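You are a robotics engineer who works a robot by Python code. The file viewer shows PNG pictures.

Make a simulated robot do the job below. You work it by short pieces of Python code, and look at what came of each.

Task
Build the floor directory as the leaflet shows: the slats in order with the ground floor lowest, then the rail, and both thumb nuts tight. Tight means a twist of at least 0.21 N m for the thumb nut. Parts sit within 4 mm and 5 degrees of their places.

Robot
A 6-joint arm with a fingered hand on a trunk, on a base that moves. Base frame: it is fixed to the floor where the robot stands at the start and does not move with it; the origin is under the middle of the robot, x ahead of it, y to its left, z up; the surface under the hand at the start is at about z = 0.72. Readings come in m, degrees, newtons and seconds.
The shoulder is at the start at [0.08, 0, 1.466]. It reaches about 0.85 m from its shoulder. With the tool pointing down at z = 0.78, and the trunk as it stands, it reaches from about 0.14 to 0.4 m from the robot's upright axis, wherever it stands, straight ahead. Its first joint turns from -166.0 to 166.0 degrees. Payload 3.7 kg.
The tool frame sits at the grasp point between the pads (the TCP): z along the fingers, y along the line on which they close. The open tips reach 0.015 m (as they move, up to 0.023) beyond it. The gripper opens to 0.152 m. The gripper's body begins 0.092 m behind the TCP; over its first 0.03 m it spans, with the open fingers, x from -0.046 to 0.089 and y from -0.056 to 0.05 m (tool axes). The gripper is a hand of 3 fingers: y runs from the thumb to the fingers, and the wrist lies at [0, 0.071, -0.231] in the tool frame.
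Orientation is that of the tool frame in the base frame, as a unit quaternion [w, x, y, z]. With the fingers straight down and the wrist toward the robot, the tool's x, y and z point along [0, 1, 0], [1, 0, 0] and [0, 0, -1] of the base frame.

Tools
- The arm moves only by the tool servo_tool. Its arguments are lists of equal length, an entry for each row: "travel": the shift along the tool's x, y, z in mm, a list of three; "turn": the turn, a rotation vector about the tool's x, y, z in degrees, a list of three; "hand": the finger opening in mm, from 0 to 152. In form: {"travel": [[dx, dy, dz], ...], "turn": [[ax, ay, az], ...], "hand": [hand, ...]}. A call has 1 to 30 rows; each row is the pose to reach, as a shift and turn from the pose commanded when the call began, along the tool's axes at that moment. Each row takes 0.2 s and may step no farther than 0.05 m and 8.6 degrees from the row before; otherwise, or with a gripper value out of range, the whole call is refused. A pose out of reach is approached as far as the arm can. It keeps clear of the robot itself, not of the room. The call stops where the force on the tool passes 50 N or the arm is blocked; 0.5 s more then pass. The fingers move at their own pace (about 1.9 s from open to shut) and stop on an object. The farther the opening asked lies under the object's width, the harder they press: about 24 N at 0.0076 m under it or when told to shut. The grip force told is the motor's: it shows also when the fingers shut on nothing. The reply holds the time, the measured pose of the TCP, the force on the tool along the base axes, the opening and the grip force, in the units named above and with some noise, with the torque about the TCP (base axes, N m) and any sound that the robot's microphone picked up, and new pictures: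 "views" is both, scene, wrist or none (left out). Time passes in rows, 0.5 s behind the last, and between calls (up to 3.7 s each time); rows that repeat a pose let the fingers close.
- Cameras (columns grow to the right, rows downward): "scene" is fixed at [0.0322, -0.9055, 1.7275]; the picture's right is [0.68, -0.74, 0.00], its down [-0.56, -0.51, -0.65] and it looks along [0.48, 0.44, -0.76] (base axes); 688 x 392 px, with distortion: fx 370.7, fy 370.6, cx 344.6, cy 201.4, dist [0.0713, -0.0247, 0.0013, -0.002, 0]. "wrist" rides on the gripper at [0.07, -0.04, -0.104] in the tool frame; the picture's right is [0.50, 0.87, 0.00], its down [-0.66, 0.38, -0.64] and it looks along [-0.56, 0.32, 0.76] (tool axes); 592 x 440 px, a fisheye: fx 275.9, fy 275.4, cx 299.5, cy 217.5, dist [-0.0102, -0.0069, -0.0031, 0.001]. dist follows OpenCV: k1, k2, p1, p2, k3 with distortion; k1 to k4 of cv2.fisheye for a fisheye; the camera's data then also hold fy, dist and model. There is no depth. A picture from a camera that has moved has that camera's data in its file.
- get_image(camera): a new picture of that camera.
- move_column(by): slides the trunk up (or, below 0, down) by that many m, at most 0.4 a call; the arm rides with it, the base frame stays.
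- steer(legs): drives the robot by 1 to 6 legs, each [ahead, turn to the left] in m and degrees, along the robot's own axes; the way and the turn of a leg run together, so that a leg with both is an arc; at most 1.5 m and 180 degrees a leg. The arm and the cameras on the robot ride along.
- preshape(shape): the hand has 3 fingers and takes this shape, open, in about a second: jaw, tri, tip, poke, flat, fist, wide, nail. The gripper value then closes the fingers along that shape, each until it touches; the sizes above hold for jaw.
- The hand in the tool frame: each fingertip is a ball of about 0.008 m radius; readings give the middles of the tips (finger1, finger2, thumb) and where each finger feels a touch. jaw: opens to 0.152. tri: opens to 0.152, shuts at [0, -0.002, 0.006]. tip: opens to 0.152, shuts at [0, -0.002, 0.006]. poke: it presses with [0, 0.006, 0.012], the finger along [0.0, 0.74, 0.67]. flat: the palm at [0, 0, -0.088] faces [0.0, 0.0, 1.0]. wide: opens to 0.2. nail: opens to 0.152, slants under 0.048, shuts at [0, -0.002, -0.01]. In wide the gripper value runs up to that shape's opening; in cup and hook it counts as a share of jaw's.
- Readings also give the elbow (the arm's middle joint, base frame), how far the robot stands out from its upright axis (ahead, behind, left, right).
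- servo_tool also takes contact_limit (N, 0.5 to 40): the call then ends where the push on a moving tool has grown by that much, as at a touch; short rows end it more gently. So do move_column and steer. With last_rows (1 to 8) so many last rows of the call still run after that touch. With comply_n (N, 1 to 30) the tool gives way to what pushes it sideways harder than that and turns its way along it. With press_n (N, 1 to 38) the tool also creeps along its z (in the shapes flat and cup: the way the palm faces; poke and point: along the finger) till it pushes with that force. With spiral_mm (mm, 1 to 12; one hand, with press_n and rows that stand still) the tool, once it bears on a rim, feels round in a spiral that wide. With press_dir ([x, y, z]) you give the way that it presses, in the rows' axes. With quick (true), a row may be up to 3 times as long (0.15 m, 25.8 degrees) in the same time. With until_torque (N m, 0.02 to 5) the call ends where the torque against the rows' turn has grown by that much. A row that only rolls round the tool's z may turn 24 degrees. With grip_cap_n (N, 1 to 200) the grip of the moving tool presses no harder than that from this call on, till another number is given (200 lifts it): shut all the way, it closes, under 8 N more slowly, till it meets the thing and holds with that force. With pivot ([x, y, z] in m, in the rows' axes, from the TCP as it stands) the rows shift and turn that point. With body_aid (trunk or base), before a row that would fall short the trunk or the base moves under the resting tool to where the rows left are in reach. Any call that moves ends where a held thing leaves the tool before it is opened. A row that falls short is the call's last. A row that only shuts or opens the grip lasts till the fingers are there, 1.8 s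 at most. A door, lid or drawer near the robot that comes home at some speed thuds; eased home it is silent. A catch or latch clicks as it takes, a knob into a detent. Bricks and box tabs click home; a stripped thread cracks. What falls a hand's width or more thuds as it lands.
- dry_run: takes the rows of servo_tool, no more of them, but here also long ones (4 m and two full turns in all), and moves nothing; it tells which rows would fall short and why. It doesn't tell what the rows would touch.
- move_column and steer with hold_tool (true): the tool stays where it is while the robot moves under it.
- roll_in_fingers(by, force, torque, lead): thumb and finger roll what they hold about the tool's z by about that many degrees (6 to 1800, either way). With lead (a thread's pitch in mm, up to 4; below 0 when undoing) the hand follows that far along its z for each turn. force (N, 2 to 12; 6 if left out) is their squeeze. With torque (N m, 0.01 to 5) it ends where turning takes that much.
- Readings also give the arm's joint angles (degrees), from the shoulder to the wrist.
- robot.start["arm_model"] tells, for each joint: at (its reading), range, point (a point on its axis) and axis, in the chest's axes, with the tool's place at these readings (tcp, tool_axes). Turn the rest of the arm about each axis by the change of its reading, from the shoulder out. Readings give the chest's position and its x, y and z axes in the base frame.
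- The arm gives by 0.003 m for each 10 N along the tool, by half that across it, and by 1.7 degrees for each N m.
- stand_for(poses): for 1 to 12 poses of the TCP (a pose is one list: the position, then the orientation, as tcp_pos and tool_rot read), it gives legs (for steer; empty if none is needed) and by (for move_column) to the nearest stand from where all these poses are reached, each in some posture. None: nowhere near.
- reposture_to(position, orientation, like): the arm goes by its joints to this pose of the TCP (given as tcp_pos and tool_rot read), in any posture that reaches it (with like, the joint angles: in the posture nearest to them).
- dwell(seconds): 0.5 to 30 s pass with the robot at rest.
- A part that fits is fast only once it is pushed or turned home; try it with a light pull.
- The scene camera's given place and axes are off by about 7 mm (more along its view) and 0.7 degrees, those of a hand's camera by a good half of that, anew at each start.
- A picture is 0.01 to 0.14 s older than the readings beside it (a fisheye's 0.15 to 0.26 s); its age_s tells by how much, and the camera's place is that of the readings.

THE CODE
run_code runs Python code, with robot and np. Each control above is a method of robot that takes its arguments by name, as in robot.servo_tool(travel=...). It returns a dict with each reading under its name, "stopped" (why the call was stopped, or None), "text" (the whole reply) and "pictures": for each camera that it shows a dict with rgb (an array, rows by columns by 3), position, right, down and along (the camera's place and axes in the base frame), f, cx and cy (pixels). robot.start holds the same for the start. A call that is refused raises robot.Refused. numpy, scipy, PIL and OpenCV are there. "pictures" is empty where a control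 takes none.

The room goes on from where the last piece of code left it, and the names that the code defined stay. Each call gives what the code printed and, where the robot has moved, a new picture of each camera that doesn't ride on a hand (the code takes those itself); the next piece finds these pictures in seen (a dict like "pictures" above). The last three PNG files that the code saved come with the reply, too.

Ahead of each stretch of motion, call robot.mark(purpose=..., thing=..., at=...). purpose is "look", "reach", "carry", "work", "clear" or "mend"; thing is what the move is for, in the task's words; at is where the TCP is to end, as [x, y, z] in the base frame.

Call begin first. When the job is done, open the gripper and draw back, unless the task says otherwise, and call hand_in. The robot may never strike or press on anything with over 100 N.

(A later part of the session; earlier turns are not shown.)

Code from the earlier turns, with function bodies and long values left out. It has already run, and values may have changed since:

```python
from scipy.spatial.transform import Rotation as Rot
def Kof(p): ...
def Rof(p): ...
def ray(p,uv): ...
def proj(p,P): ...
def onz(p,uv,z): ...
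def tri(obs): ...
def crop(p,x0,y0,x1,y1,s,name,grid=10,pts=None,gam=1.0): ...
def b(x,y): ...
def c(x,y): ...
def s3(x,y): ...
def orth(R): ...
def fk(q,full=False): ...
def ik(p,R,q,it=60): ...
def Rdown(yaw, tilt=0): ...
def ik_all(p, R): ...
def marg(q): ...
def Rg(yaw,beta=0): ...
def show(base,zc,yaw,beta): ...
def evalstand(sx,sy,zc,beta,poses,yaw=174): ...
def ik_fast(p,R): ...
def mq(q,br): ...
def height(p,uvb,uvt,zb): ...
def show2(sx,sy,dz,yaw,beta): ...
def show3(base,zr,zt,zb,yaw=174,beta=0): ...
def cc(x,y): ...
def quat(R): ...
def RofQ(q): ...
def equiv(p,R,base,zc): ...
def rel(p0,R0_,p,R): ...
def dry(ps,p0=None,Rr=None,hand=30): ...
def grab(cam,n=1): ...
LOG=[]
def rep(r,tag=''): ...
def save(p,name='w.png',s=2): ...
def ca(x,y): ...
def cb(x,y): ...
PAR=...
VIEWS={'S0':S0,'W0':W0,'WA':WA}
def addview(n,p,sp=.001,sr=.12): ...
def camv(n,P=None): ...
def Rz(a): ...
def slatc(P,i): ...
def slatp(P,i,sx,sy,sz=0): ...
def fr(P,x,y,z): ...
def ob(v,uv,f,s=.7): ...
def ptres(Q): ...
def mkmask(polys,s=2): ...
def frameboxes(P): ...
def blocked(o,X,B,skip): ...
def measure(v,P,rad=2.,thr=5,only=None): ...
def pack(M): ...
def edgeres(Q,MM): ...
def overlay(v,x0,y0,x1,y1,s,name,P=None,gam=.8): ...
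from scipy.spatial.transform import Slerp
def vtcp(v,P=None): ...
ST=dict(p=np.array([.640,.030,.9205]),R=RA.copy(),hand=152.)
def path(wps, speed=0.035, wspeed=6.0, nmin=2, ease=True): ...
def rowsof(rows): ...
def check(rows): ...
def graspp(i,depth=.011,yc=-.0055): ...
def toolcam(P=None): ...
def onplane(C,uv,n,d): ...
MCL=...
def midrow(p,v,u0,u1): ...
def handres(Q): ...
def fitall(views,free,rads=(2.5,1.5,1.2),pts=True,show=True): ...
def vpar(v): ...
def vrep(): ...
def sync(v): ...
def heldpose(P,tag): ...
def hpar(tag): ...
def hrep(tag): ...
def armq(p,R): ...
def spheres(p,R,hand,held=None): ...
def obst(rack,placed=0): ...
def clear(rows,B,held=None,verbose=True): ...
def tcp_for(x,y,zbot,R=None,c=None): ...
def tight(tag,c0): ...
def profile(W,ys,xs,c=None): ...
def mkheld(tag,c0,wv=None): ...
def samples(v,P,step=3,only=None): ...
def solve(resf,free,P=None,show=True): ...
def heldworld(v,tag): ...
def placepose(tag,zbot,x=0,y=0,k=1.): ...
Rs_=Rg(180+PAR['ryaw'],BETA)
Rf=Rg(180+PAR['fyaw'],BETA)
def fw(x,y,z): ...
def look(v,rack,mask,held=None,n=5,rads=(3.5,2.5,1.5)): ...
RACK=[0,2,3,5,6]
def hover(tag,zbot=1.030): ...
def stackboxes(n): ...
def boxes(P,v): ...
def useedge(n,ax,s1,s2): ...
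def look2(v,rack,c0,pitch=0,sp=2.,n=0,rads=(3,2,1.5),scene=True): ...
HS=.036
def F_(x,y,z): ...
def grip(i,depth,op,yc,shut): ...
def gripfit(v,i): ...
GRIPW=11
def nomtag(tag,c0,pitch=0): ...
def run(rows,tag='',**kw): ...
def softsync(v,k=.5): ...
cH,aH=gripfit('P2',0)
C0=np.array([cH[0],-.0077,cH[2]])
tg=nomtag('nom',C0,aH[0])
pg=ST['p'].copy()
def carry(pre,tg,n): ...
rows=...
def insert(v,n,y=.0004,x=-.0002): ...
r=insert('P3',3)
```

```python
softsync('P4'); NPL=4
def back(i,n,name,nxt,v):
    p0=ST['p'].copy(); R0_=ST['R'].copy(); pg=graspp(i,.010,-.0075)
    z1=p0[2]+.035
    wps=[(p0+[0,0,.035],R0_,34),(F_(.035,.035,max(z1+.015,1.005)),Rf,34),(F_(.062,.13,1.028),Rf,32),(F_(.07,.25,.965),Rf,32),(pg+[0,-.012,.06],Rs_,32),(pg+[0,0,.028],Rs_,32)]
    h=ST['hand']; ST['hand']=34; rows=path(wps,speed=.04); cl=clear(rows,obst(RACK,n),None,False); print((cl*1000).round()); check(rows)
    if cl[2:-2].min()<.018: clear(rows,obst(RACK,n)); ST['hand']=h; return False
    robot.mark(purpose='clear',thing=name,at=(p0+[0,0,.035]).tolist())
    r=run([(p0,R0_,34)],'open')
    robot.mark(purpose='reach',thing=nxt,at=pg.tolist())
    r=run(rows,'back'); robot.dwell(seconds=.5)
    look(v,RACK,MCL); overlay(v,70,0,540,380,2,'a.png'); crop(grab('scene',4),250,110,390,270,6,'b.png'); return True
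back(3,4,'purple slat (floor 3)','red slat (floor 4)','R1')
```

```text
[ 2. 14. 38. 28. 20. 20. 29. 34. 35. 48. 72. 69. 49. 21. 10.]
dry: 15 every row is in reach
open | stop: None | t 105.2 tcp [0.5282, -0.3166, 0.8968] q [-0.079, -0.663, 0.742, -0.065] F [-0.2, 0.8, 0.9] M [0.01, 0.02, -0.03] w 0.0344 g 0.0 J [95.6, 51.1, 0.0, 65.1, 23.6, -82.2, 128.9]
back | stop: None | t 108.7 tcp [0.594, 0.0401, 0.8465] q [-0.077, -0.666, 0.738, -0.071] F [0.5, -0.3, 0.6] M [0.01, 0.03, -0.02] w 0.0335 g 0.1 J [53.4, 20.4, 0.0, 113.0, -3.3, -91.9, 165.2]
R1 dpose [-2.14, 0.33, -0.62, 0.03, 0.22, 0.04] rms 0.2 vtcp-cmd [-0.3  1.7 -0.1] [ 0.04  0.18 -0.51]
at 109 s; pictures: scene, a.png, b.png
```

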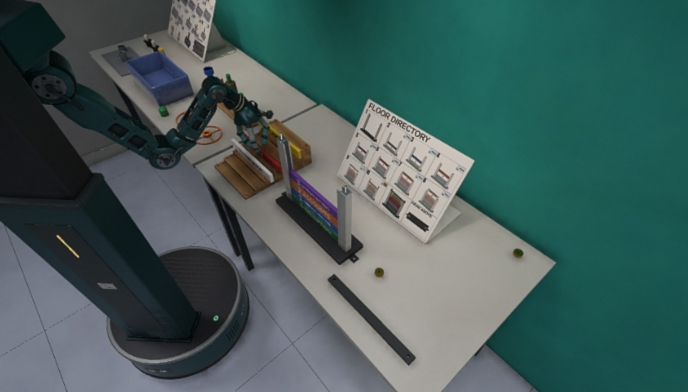

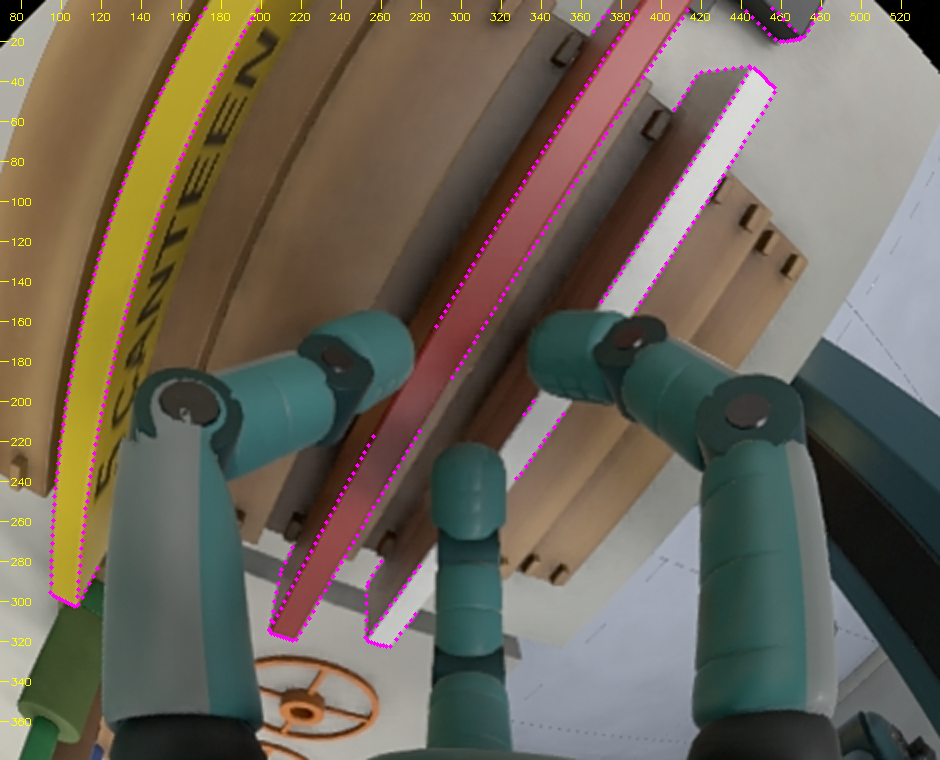

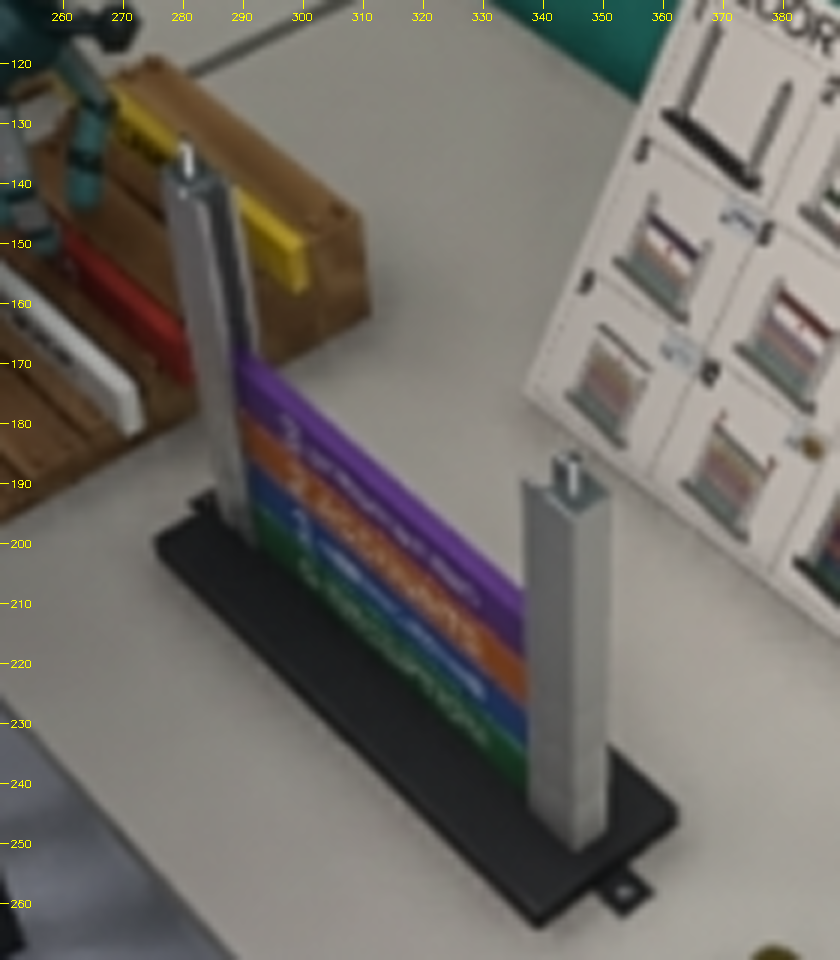

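```python
def fetch(i,n,L,name,mid):
    global C0
    softsync(L+'1'); cH=grip(i,.010,32,-.0075,11)
    if cH is None: return
    t=LOG[-1][1]
    cH,aH=gripfit(L+'2',i); C0=np.array([cH[0],-.0077,cH[2]]); tg=nomtag('nom',C0,aH[0]); PAR['nom_h4']=.4; pg=ST['p'].copy()
    if t['finger_force']<15 or t['gripper_width']<.012: print('weak grip'); return
    rows=carry([(pg+[0,0,.012],Rs_,11),(pg+[0,0,.045],Rs_,11)]+[(tcp_for(*m),Rf,11) for m in mid],tg,n)
    cl=clear(rows,obst(RACK,n),True,False)
    if cl[2:-7].min()<.02: print('tight'); return
    robot.mark(purpose='carry',thing=name,at=placepose(tg,PAR['zb']+n*HS)[0].tolist())
    r=run(rows,'carry'); print(r['fingertips'],r.get('touch')); robot.dwell(seconds=.5)
    look2(L+'3',RACK,C0,pitch=aH[0],sp=.4,n=n); overlay(L+'3',130,0,480,380,3,'a.png'); overlay('S'+L+'3',300,150,370,210,14,'b.png')
fetch(3,4,'R','red slat (floor 4)',[(.068,.25,.93)])
```

```text
down | stop: None | t 110.7 tcp [0.5936, 0.0397, 0.8187] q [-0.078, -0.663, 0.741, -0.071] F [0.2, -0.5, 1.0] M [-0.01, 0.03, 0.0] w 0.0335 g 0.1 J [53.2, 18.0, 0.0, 109.8, -3.7, -86.3, 166.1]
close | stop: None | t 112.2 tcp [0.5937, 0.0394, 0.8189] q [-0.078, -0.663, 0.741, -0.071] F [-0.7, -0.4, -0.6] M [-0.04, 0.05, -0.01] w 0.0203 g 23.8 J [53.3, 18.0, 0.0, 109.8, -3.7, -86.3, 166.0]
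[[0.0061, 0.0042, 0.0009], [-0.0064, 0.0039, 0.0022], [-0.0005, -0.0188, 0.0055]] [[0.0055, -0.0011, 0.0058], [-0.0052, -0.0013, 0.0054], [-0.0004, -0.0141, 0.0047]]
R2 vtcp-cmd [0.7 2.2 0.5] in hand [ 0.4 -7.1 14.4] [0.28 0.11 0.  ] n 455
clr [ 1. 20. 43. 51. 41. 43. 50. 35. 29. 29. 29. 30. 38. 27. 11. 11. 10.  8.  8.  8.]
dry: 20 every row is in reach
carry | stop: None | t 116.7 tcp [0.5268, -0.3145, 1.0551] q [-0.077, -0.662, 0.742, -0.074] F [0.1, 0.6, -1.1] M [0.0, -0.03, -0.04] w 0.0209 g 23.7 J [95.9, 65.0, 0.0, 71.6, 24.0, -99.8, 136.7]
[[0.007, 0.0039, 0.0019], [-0.0071, 0.0045, 0.0022], [0.0002, -0.0179, 0.0053]] [[0.0054, -0.0011, 0.0037], [-0.0062, -0.0015, 0.0052], [0.0, -0.0144, 0.0052]]
R3 dpose [-1.4, 0.55, 2.46, 0.1, 0.2, -0.05] rms 0.18 vtcp-cmd [-2.   0.4 -3.2] [-0.02  0.28 -0.06]
R3s held [ 0.1  -8.18 13.98  0.9  -0.28 -0.12]
L bottom [  -1.2  131.1 1021.9] top [  -1.6  130.9 1057.2]
R bottom [  -1.5 -127.8 1020.4] top [  -1.9 -128.  1055.7]
rot [ 0.33 -0.64 -0.06]
at 117 s; pictures: scene, a.png, b.png
```

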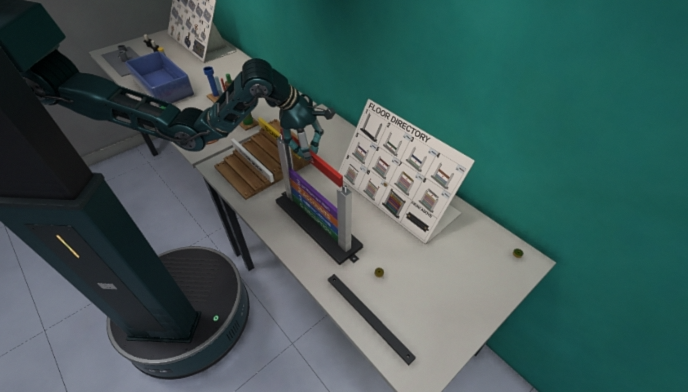

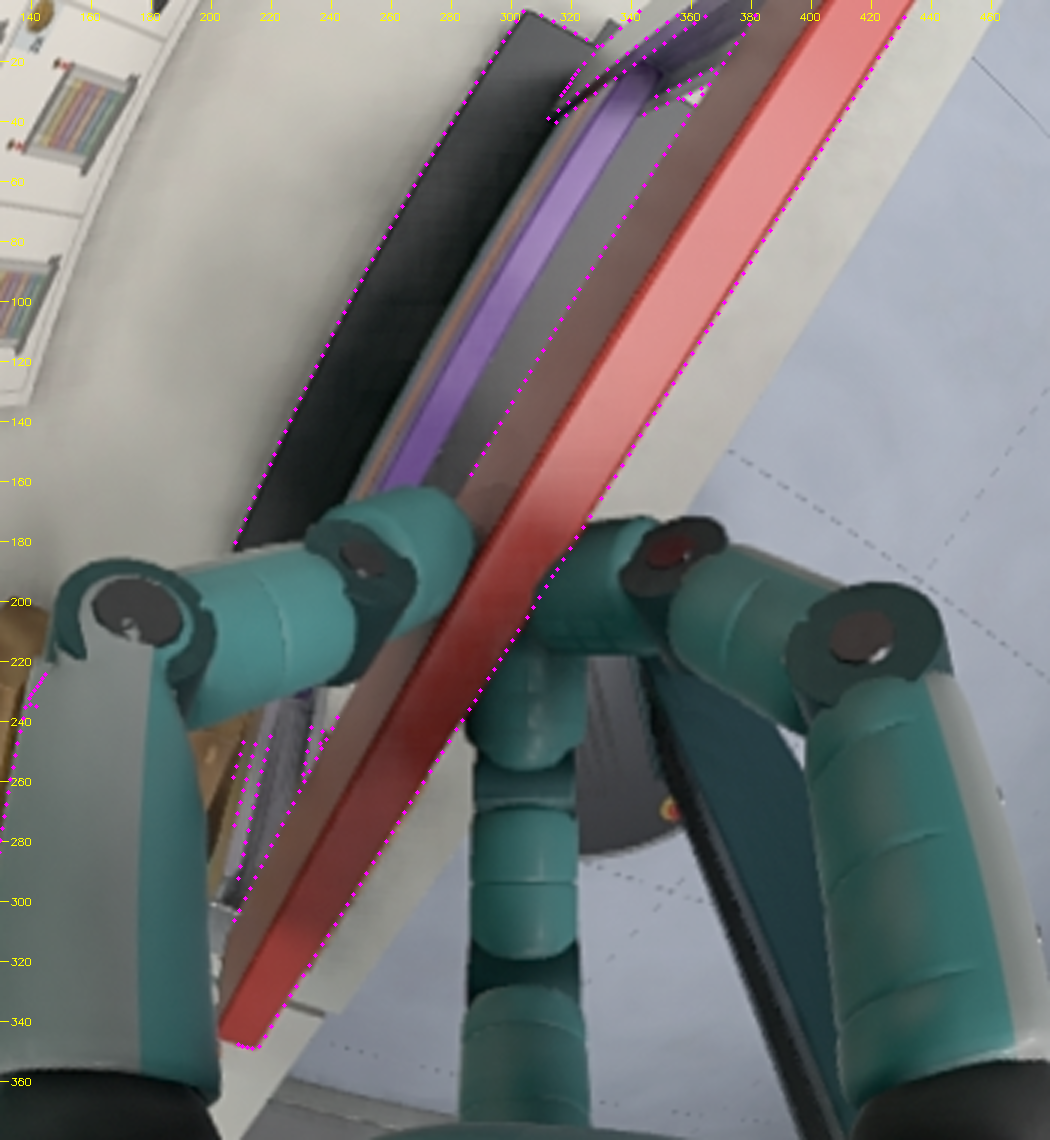

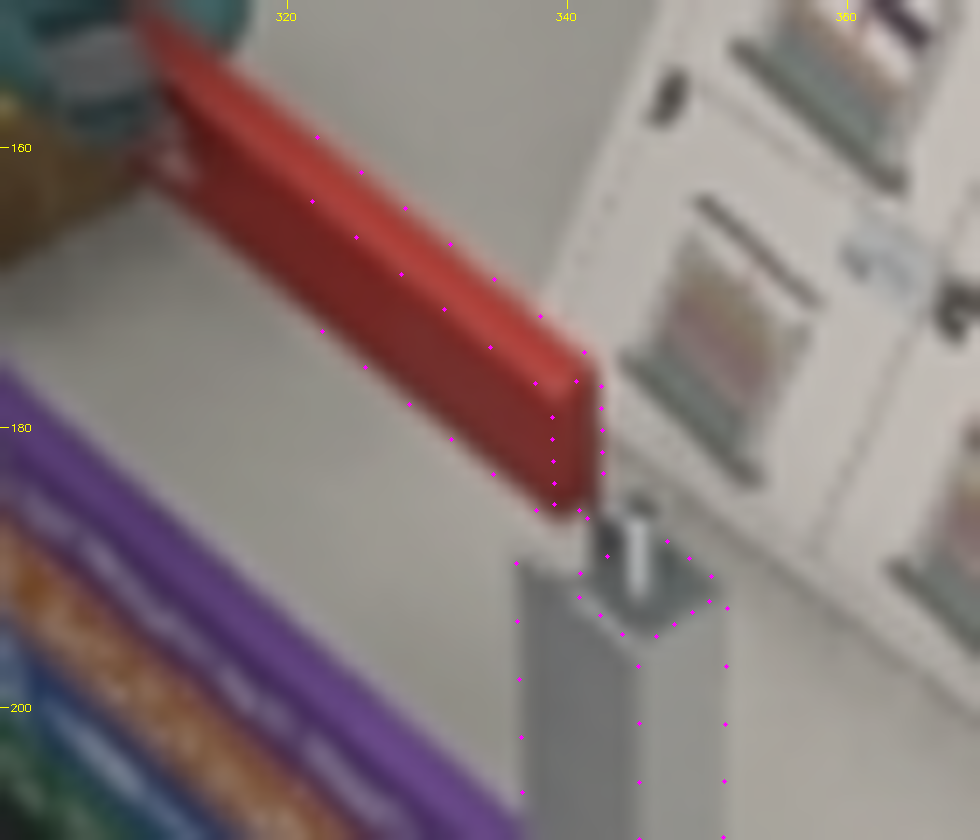

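```python
r=insert('R3',4)
look2('R4',RACK,heldpose(PAR,'R3s')[0],pitch=.7,sp=.3,n=4,scene=False); save(VIEWS['R4']); crop(grab('scene',4),250,110,390,270,6,'b.png')
```

```text
enter | stop: None | t 119.0 tcp [0.5282, -0.3157, 1.03] q [-0.081, -0.662, 0.741, -0.074] F [-1.4, 0.0, -1.1] M [0.02, 0.01, 0.03] w 0.0209 g 24.3 J [95.5, 62.5, 0.0, 71.3, 23.2, -97.4, 135.5]
slide | stop: None | t 120.7 tcp [0.5283, -0.3159, 0.9395] q [-0.082, -0.663, 0.741, -0.073] F [-3.7, -0.1, 0.3] M [0.02, 0.04, 0.0] w 0.021 g 24.0 J [95.4, 53.4, 0.0, 69.9, 23.0, -87.8, 131.3]
seat | stop: stopped in row 5: the force on the tool changed by as much as was asked; the commanded pose now lies on the row's line, as far along as the tool got | t 122.6 tcp [0.5272, -0.3162, 0.9357] q [-0.082, -0.663, 0.741, -0.073] F [-2.2, 1.3, 0.9] M [0.0, 0.05, 0.03] w 0.021 g 23.9 J [95.4, 53.0, 0.0, 69.6, 23.0, -87.2, 131.1]
bottom z by reading 0.9044398041624317 expected 0.9027023123089049
R4 dpose [-0.11, 1.3, -0.81, 0.0, 0.03, 0.03] rms 0.2 vtcp-cmd [ 1.9 -0.2 -0.2] [-0.07 -0.01 -0.01]
R4s held [ 0.02 -8.   13.88  0.75  0.45 -0.07]
L bottom [  0.8 129.4 904.7] top [  1.1 129.3 940. ]
R bottom [   0.4 -129.5  904. ] top [   0.7 -129.6  939.3]
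rot [ 0.16  0.56 -0.08]
at 123 s; pictures: scene, w.png, b.png
```

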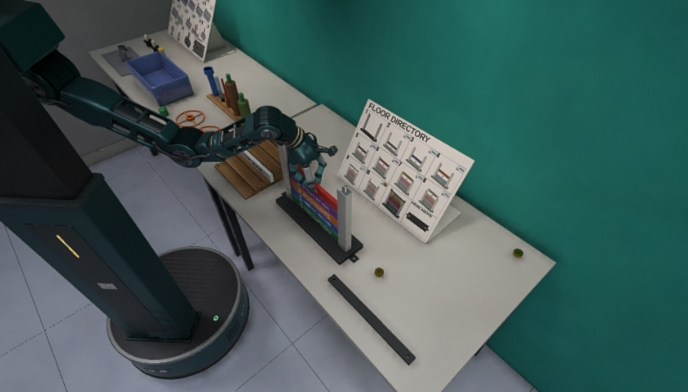

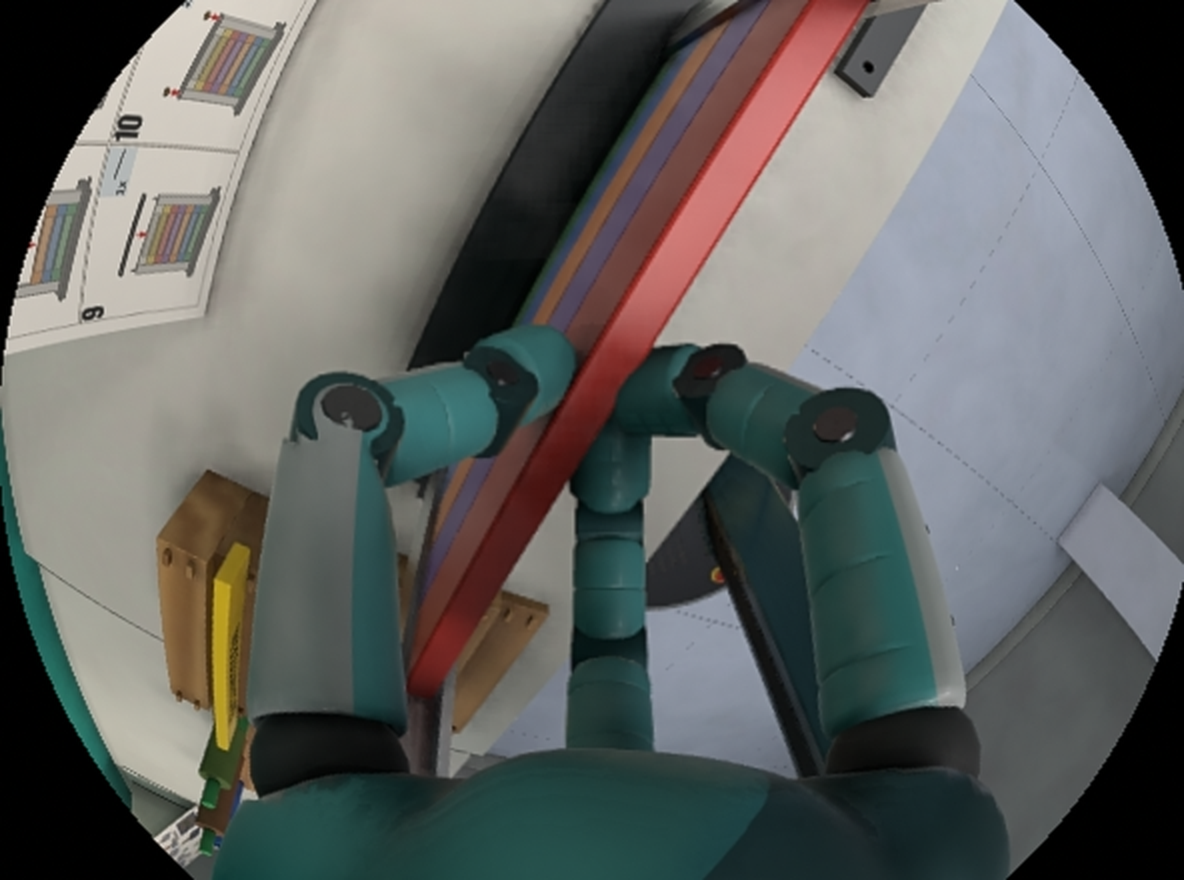

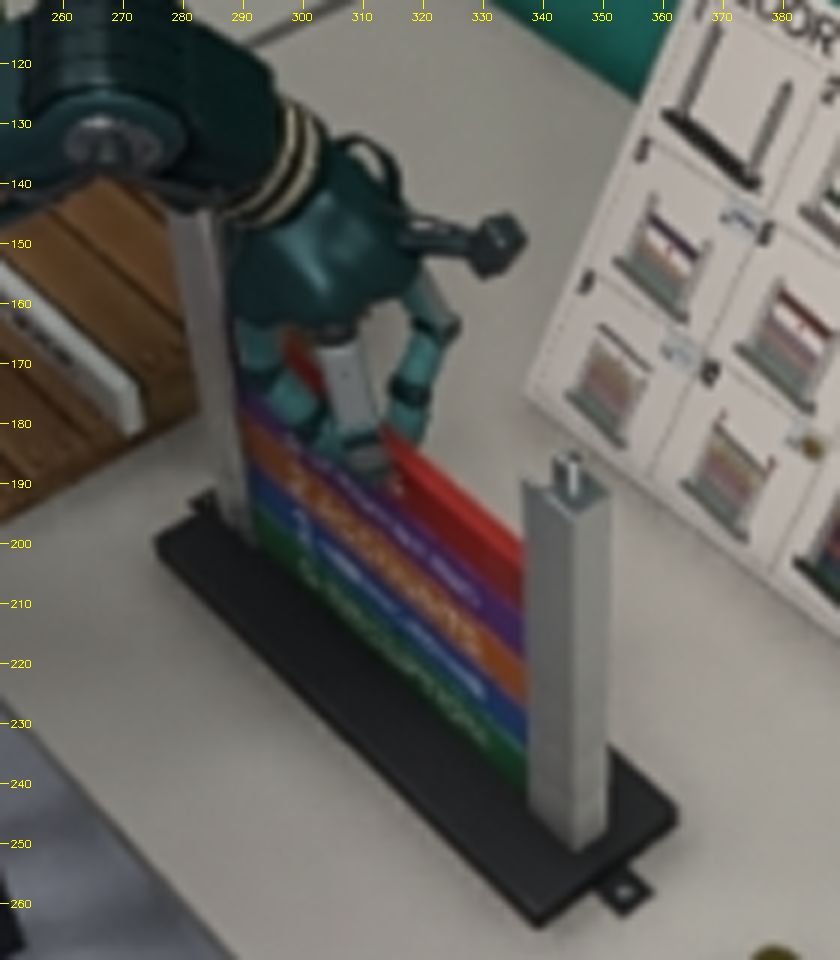

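```python
HS=.0363; softsync('R4'); NPL=5
def back(i,n,name,nxt,v):
    p0=ST['p'].copy(); R0_=ST['R'].copy(); pg=graspp(i,.010,-.0075)
    z1=p0[2]+.035; xr=Rz(PAR['fyaw']).T@(pg-fr(PAR,0,0,0))
    wps=[(p0+[0,0,.035],R0_,34),(F_(.04,.035,max(z1+.008,1.015)),Rf,34),(F_(.066,.13,1.03),Rf,32),(F_(.045+.45*max(xr[0],0),.25,.965),Rf,32),(pg+[0,-.012,.06],Rs_,32),(pg+[0,0,.028],Rs_,32)]
    h=ST['hand']; ST['hand']=34; rows=path(wps,speed=.04); cl=clear(rows,obst(RACK,n),None,False); print((cl*1000).round()); check(rows)
    if cl[2:-2].min()<.018: clear(rows,obst(RACK,n)); ST['hand']=h; return False
    robot.mark(purpose='clear',thing=name,at=(p0+[0,0,.035]).tolist())
    r=run([(p0,R0_,34)],'open')
    robot.mark(purpose='reach',thing=nxt,at=pg.tolist())
    r=run(rows,'back'); robot.dwell(seconds=.5)
    look(v,RACK,MCL); overlay(v,70,0,540,380,2,'a.png'); crop(grab('scene',4),250,110,390,270,6,'b.png'); return True
back(5,5,'red slat (floor 4)','yellow slat (floor 5)','Y1')
```

```text
[ 2. 15. 39. 30. 24. 30. 40. 43. 50. 71. 71. 49. 21. 10.]
dry: 14 every row is in reach
open | stop: None | t 124.0 tcp [0.5286, -0.3153, 0.9335] q [-0.082, -0.663, 0.741, -0.073] F [-0.2, 1.2, -0.4] M [0.04, -0.01, 0.02] w 0.0328 g 0.1 J [95.4, 52.8, 0.0, 69.9, 23.0, -87.2, 131.2]
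back | stop: None | t 127.2 tcp [0.6768, 0.0279, 0.8702] q [-0.078, -0.662, 0.742, -0.07] F [0.4, -0.4, 0.0] M [0.02, -0.01, 0.04] w 0.0319 g 0.1 J [52.1, 34.3, 0.0, 93.3, -4.4, -86.2, 167.0]
Y1 dpose [-1.31, 0.88, 1.22, 0.05, 0.08, 0.01] rms 0.18 vtcp-cmd [-1.  -0.9 -1.1] [ 0.18  0.07 -0.05]
at 128 s; pictures: scene, a.png, b.png
```

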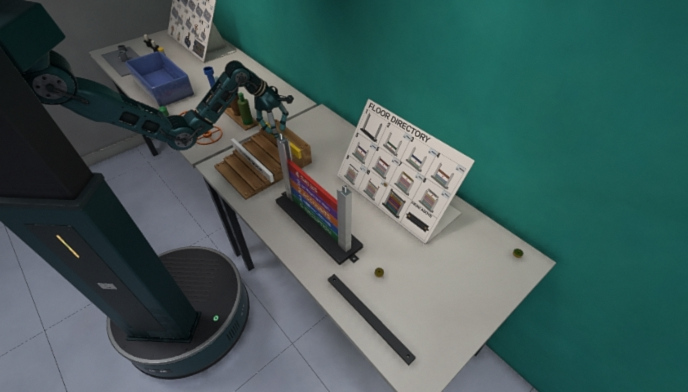

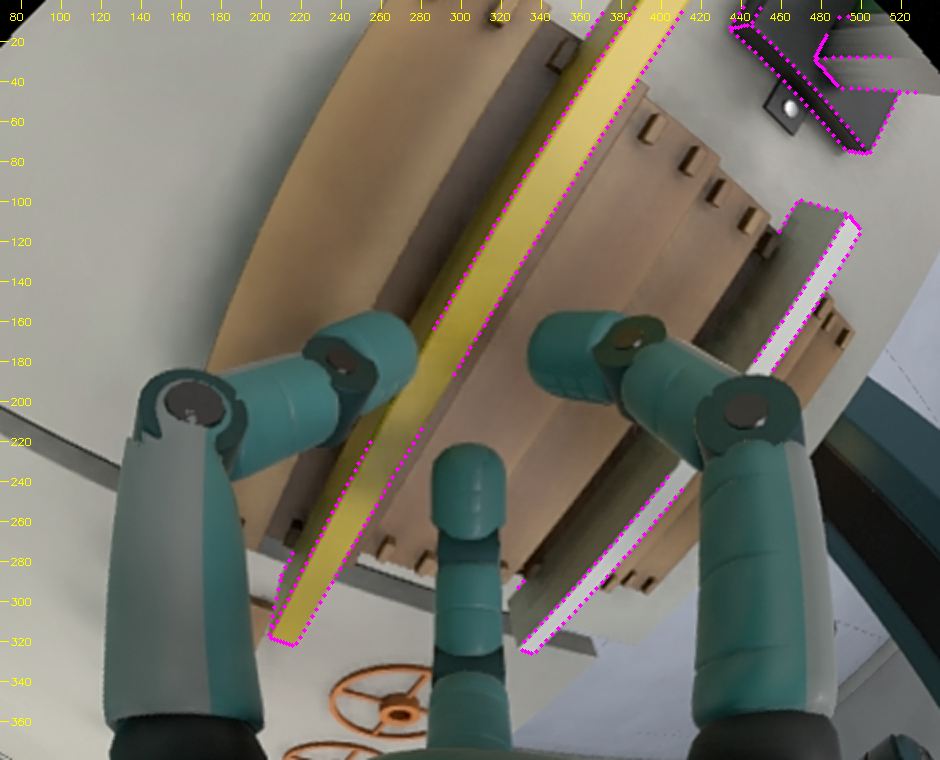

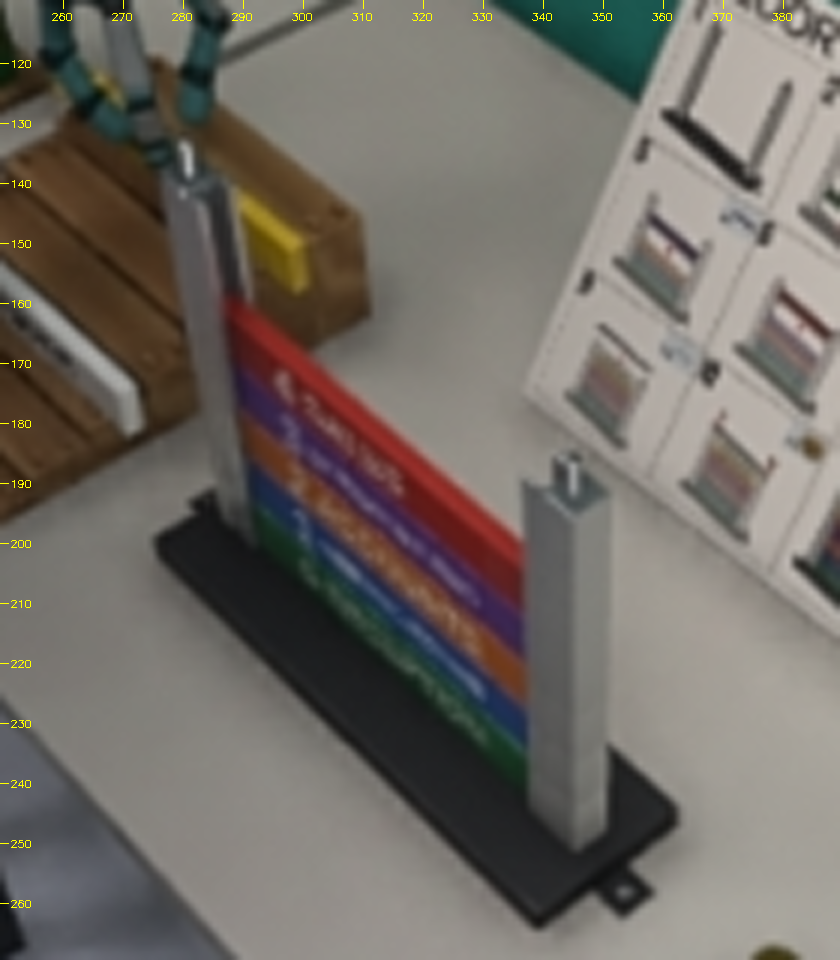

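```python
fetch(5,5,'Y','yellow slat (floor 5)',[(.095,.26,.93)])
```

```text
down | stop: None | t 129.3 tcp [0.6769, 0.0296, 0.8411] q [-0.077, -0.662, 0.742, -0.069] F [0.6, 0.8, -0.6] M [0.01, -0.01, -0.04] w 0.0319 g 0.1 J [51.9, 32.2, 0.0, 90.3, -4.5, -81.3, 167.6]
close | stop: None | t 130.5 tcp [0.6768, 0.0296, 0.841] q [-0.077, -0.663, 0.741, -0.069] F [0.1, 0.1, 0.3] M [-0.02, -0.02, -0.01] w 0.0188 g 24.2 J [51.9, 32.2, 0.0, 90.4, -4.5, -81.3, 167.5]
[[0.0064, 0.0044, 0.0009], [-0.0058, 0.0038, 0.0009], [-0.0001, -0.0188, 0.0067]] [[0.0034, -0.0011, 0.0045], [-0.0047, -0.0009, 0.0054], [0.0001, -0.0142, 0.006]]
Y2 vtcp-cmd [ 1.2  0.7 -1. ] in hand [-0.6 -6.3 12.6] [0.04 0.16 0.03] n 210
clr [ 2. 22. 46. 68. 81. 68. 48. 38. 34. 29. 28. 37. 27. 12. 12. 10.  8.  8.  8.]
dry: 19 every row is in reach
carry | stop: None | t 134.8 tcp [0.5303, -0.316, 1.0521] q [-0.077, -0.663, 0.741, -0.069] F [-0.2, -0.4, -0.9] M [0.01, -0.01, 0.0] w 0.0182 g 22.9 J [95.5, 65.6, 0.0, 69.6, 23.8, -99.0, 136.4]
[[0.0064, 0.0044, 0.0009], [-0.0064, 0.0042, 0.002], [-0.0001, -0.0188, 0.0067]] [[0.0041, -0.0006, 0.0053], [-0.0042, -0.0012, 0.0054], [0.0005, -0.0144, 0.0055]]
Y3 dpose [-0.7, 0.14, 0.25, -0.05, 0.19, -0.02] rms 0.17 vtcp-cmd [ 2.   0.4 -2.1] [-0.4  -0.03 -0.22]
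Y3s held [-1.04 -8.35 12.06 -0.02  0.96 -0.35]
L bottom [   2.7  131.7 1022.2] top [   3.3  131.7 1057.5]
R bottom [   1.7 -127.2 1022.4] top [   2.3 -127.2 1057.6]
rot [-0.03  1.   -0.22]
at 135 s; pictures: scene, a.png, b.png
```

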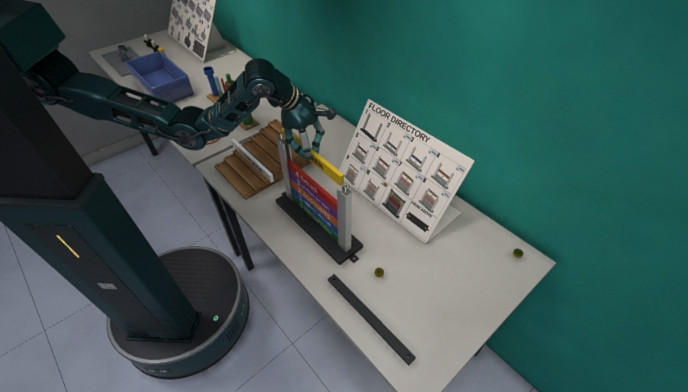

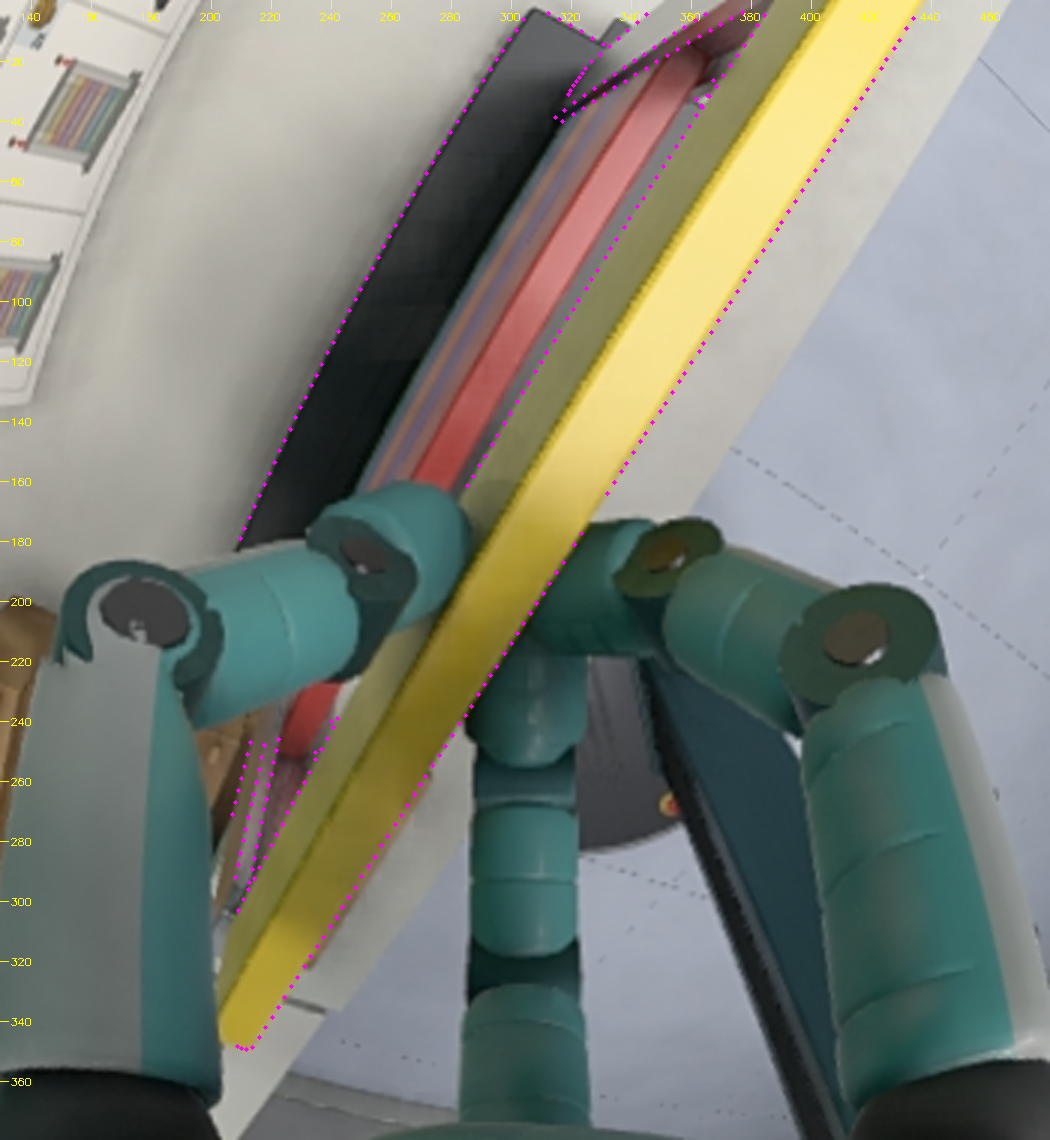

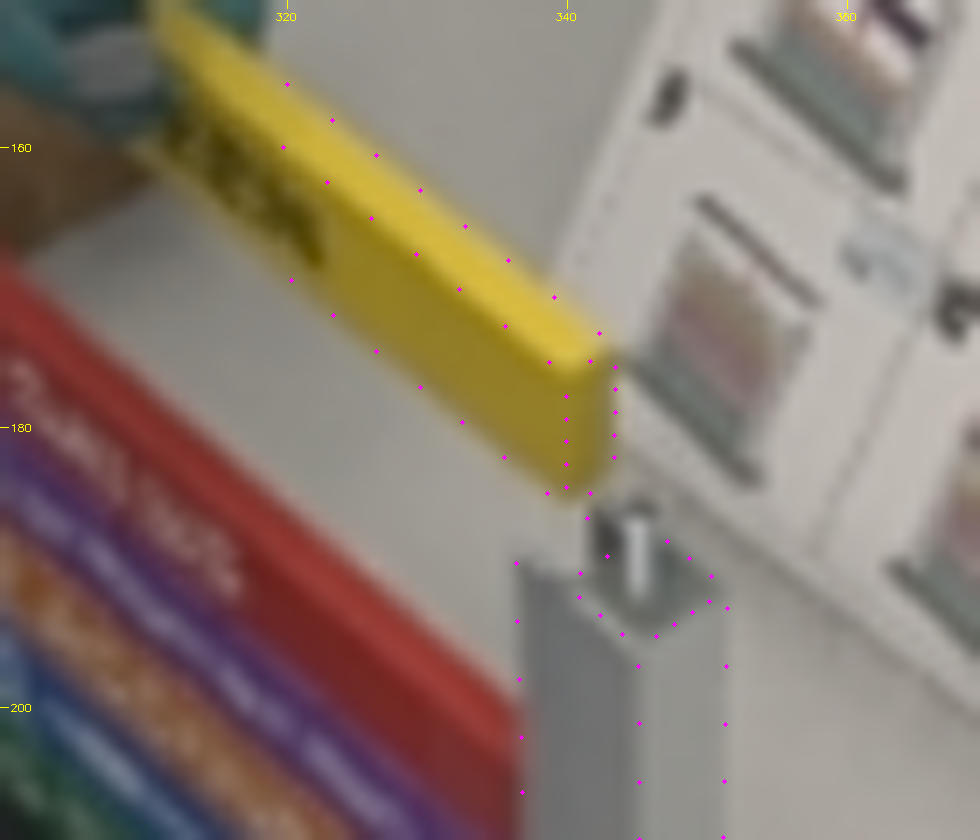

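```python
r=insert('Y3',5,y=.0005,x=-.0002)
look2('Y4',RACK,heldpose(PAR,'Y3s')[0],pitch=0,sp=.3,n=5,scene=False); save(VIEWS['Y4']); crop(grab('scene',4),250,110,390,270,6,'b.png')
```

```text
enter | stop: None | t 137.0 tcp [0.5283, -0.3153, 1.026] q [-0.07, -0.663, 0.742, -0.075] F [0.4, -0.6, -0.7] M [0.03, 0.0, 0.01] w 0.0187 g 24.1 J [96.2, 61.9, 0.0, 71.5, 24.8, -96.8, 135.6]
slide | stop: None | t 138.5 tcp [0.5264, -0.3153, 0.9729] q [-0.07, -0.663, 0.742, -0.075] F [0.5, -0.2, -1.5] M [0.01, -0.02, -0.02] w 0.0189 g 24.2 J [96.3, 56.2, 0.0, 71.4, 24.7, -91.6, 133.1]
seat | stop: stopped in row 5: the force on the tool changed by as much as was asked; the commanded pose now lies on the row's line, as far along as the tool got | t 140.3 tcp [0.5269, -0.3165, 0.9689] q [-0.071, -0.663, 0.742, -0.076] F [0.4, 0.3, 0.5] M [-0.05, 0.03, 0.03] w 0.0192 g 23.8 J [96.3, 55.8, 0.0, 71.2, 24.7, -91.0, 132.8]
bottom z by reading 0.9394058590800041 expected 0.9402023123089048
Y4 dpose [-0.66, -1.58, 0.98, 0.03, 0.12, 0.05] rms 0.17 vtcp-cmd [ 0.2 -1.6 -2.5] [ 0.12  0.09 -0.01]
Y4s held [-1.38 -8.36 11.7   0.24  0.61 -0.34]
L bottom [  0.4 129.5 937.8] top [  0.1 129.3 973. ]
R bottom [  -0.8 -129.4  936.6] top [  -1.1 -129.6  971.8]
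rot [ 0.26 -0.58 -0.27]
at 140 s; pictures: scene, w.png, b.png
```

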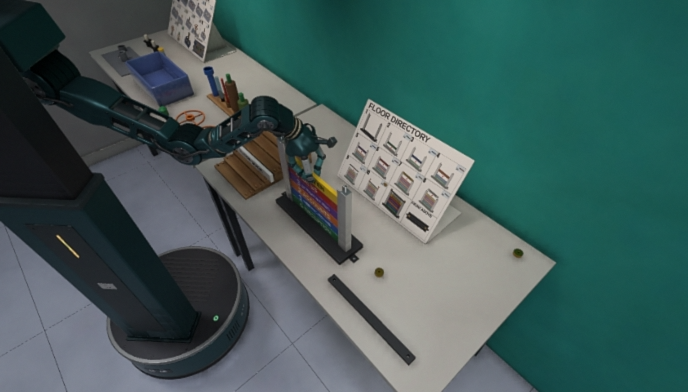

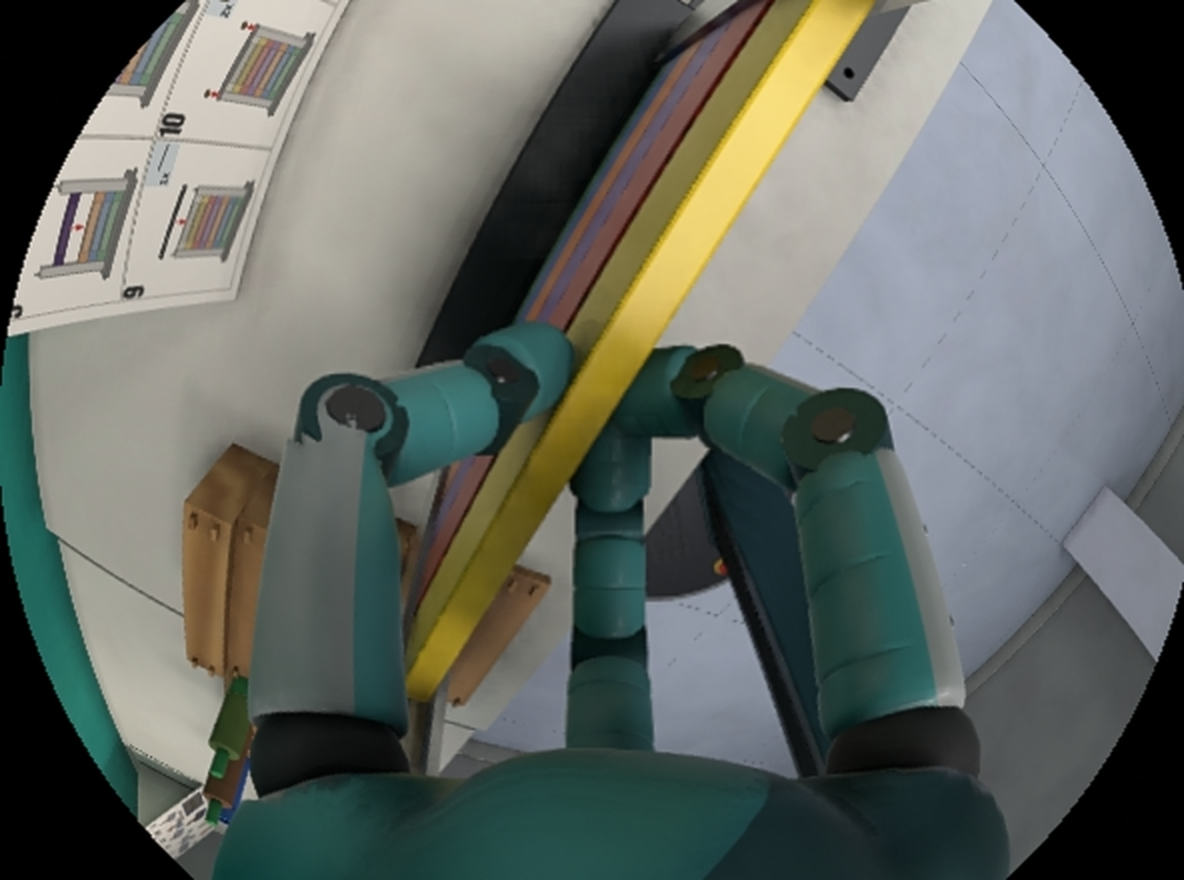

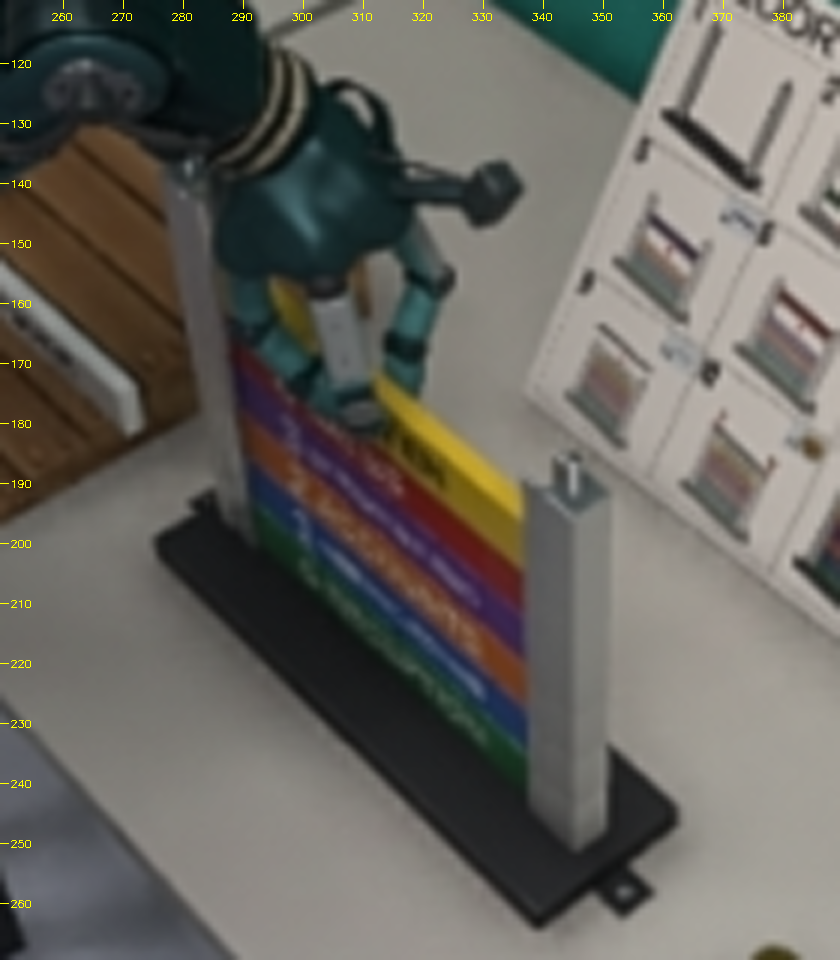

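```python
HS=.036; softsync('Y4'); NPL=6
back(2,6,'yellow slat (floor 5)','white header slat','H1')
```

```text
[ 1. 11. 20. 27. 26. 32. 28. 23. 30. 52. 80. 75. 49. 21. 10.]
dry: 15 every row is in reach
open | stop: None | t 141.8 tcp [0.527, -0.3166, 0.9685] q [-0.07, -0.663, 0.742, -0.075] F [-1.0, -0.4, -0.5] M [0.01, 0.01, 0.01] w 0.0353 g 0.1 J [96.3, 55.8, 0.0, 71.1, 24.8, -91.0, 132.8]
back | stop: None | t 145.2 tcp [0.5499, 0.0413, 0.8367] q [-0.077, -0.664, 0.74, -0.07] F [0.3, -0.1, -0.2] M [0.01, -0.02, -0.02] w 0.0313 g 0.1 J [55.0, 13.5, 0.0, 121.5, -2.4, -93.5, 164.4]
H1 dpose [-0.14, -0.28, 0.72, -0.05, 0.13, 0.1] rms 0.12 vtcp-cmd [-1.6 -1.2  2.3] [ 0.08 -0.03 -0.02]
at 146 s; pictures: scene, a.png, b.png
```

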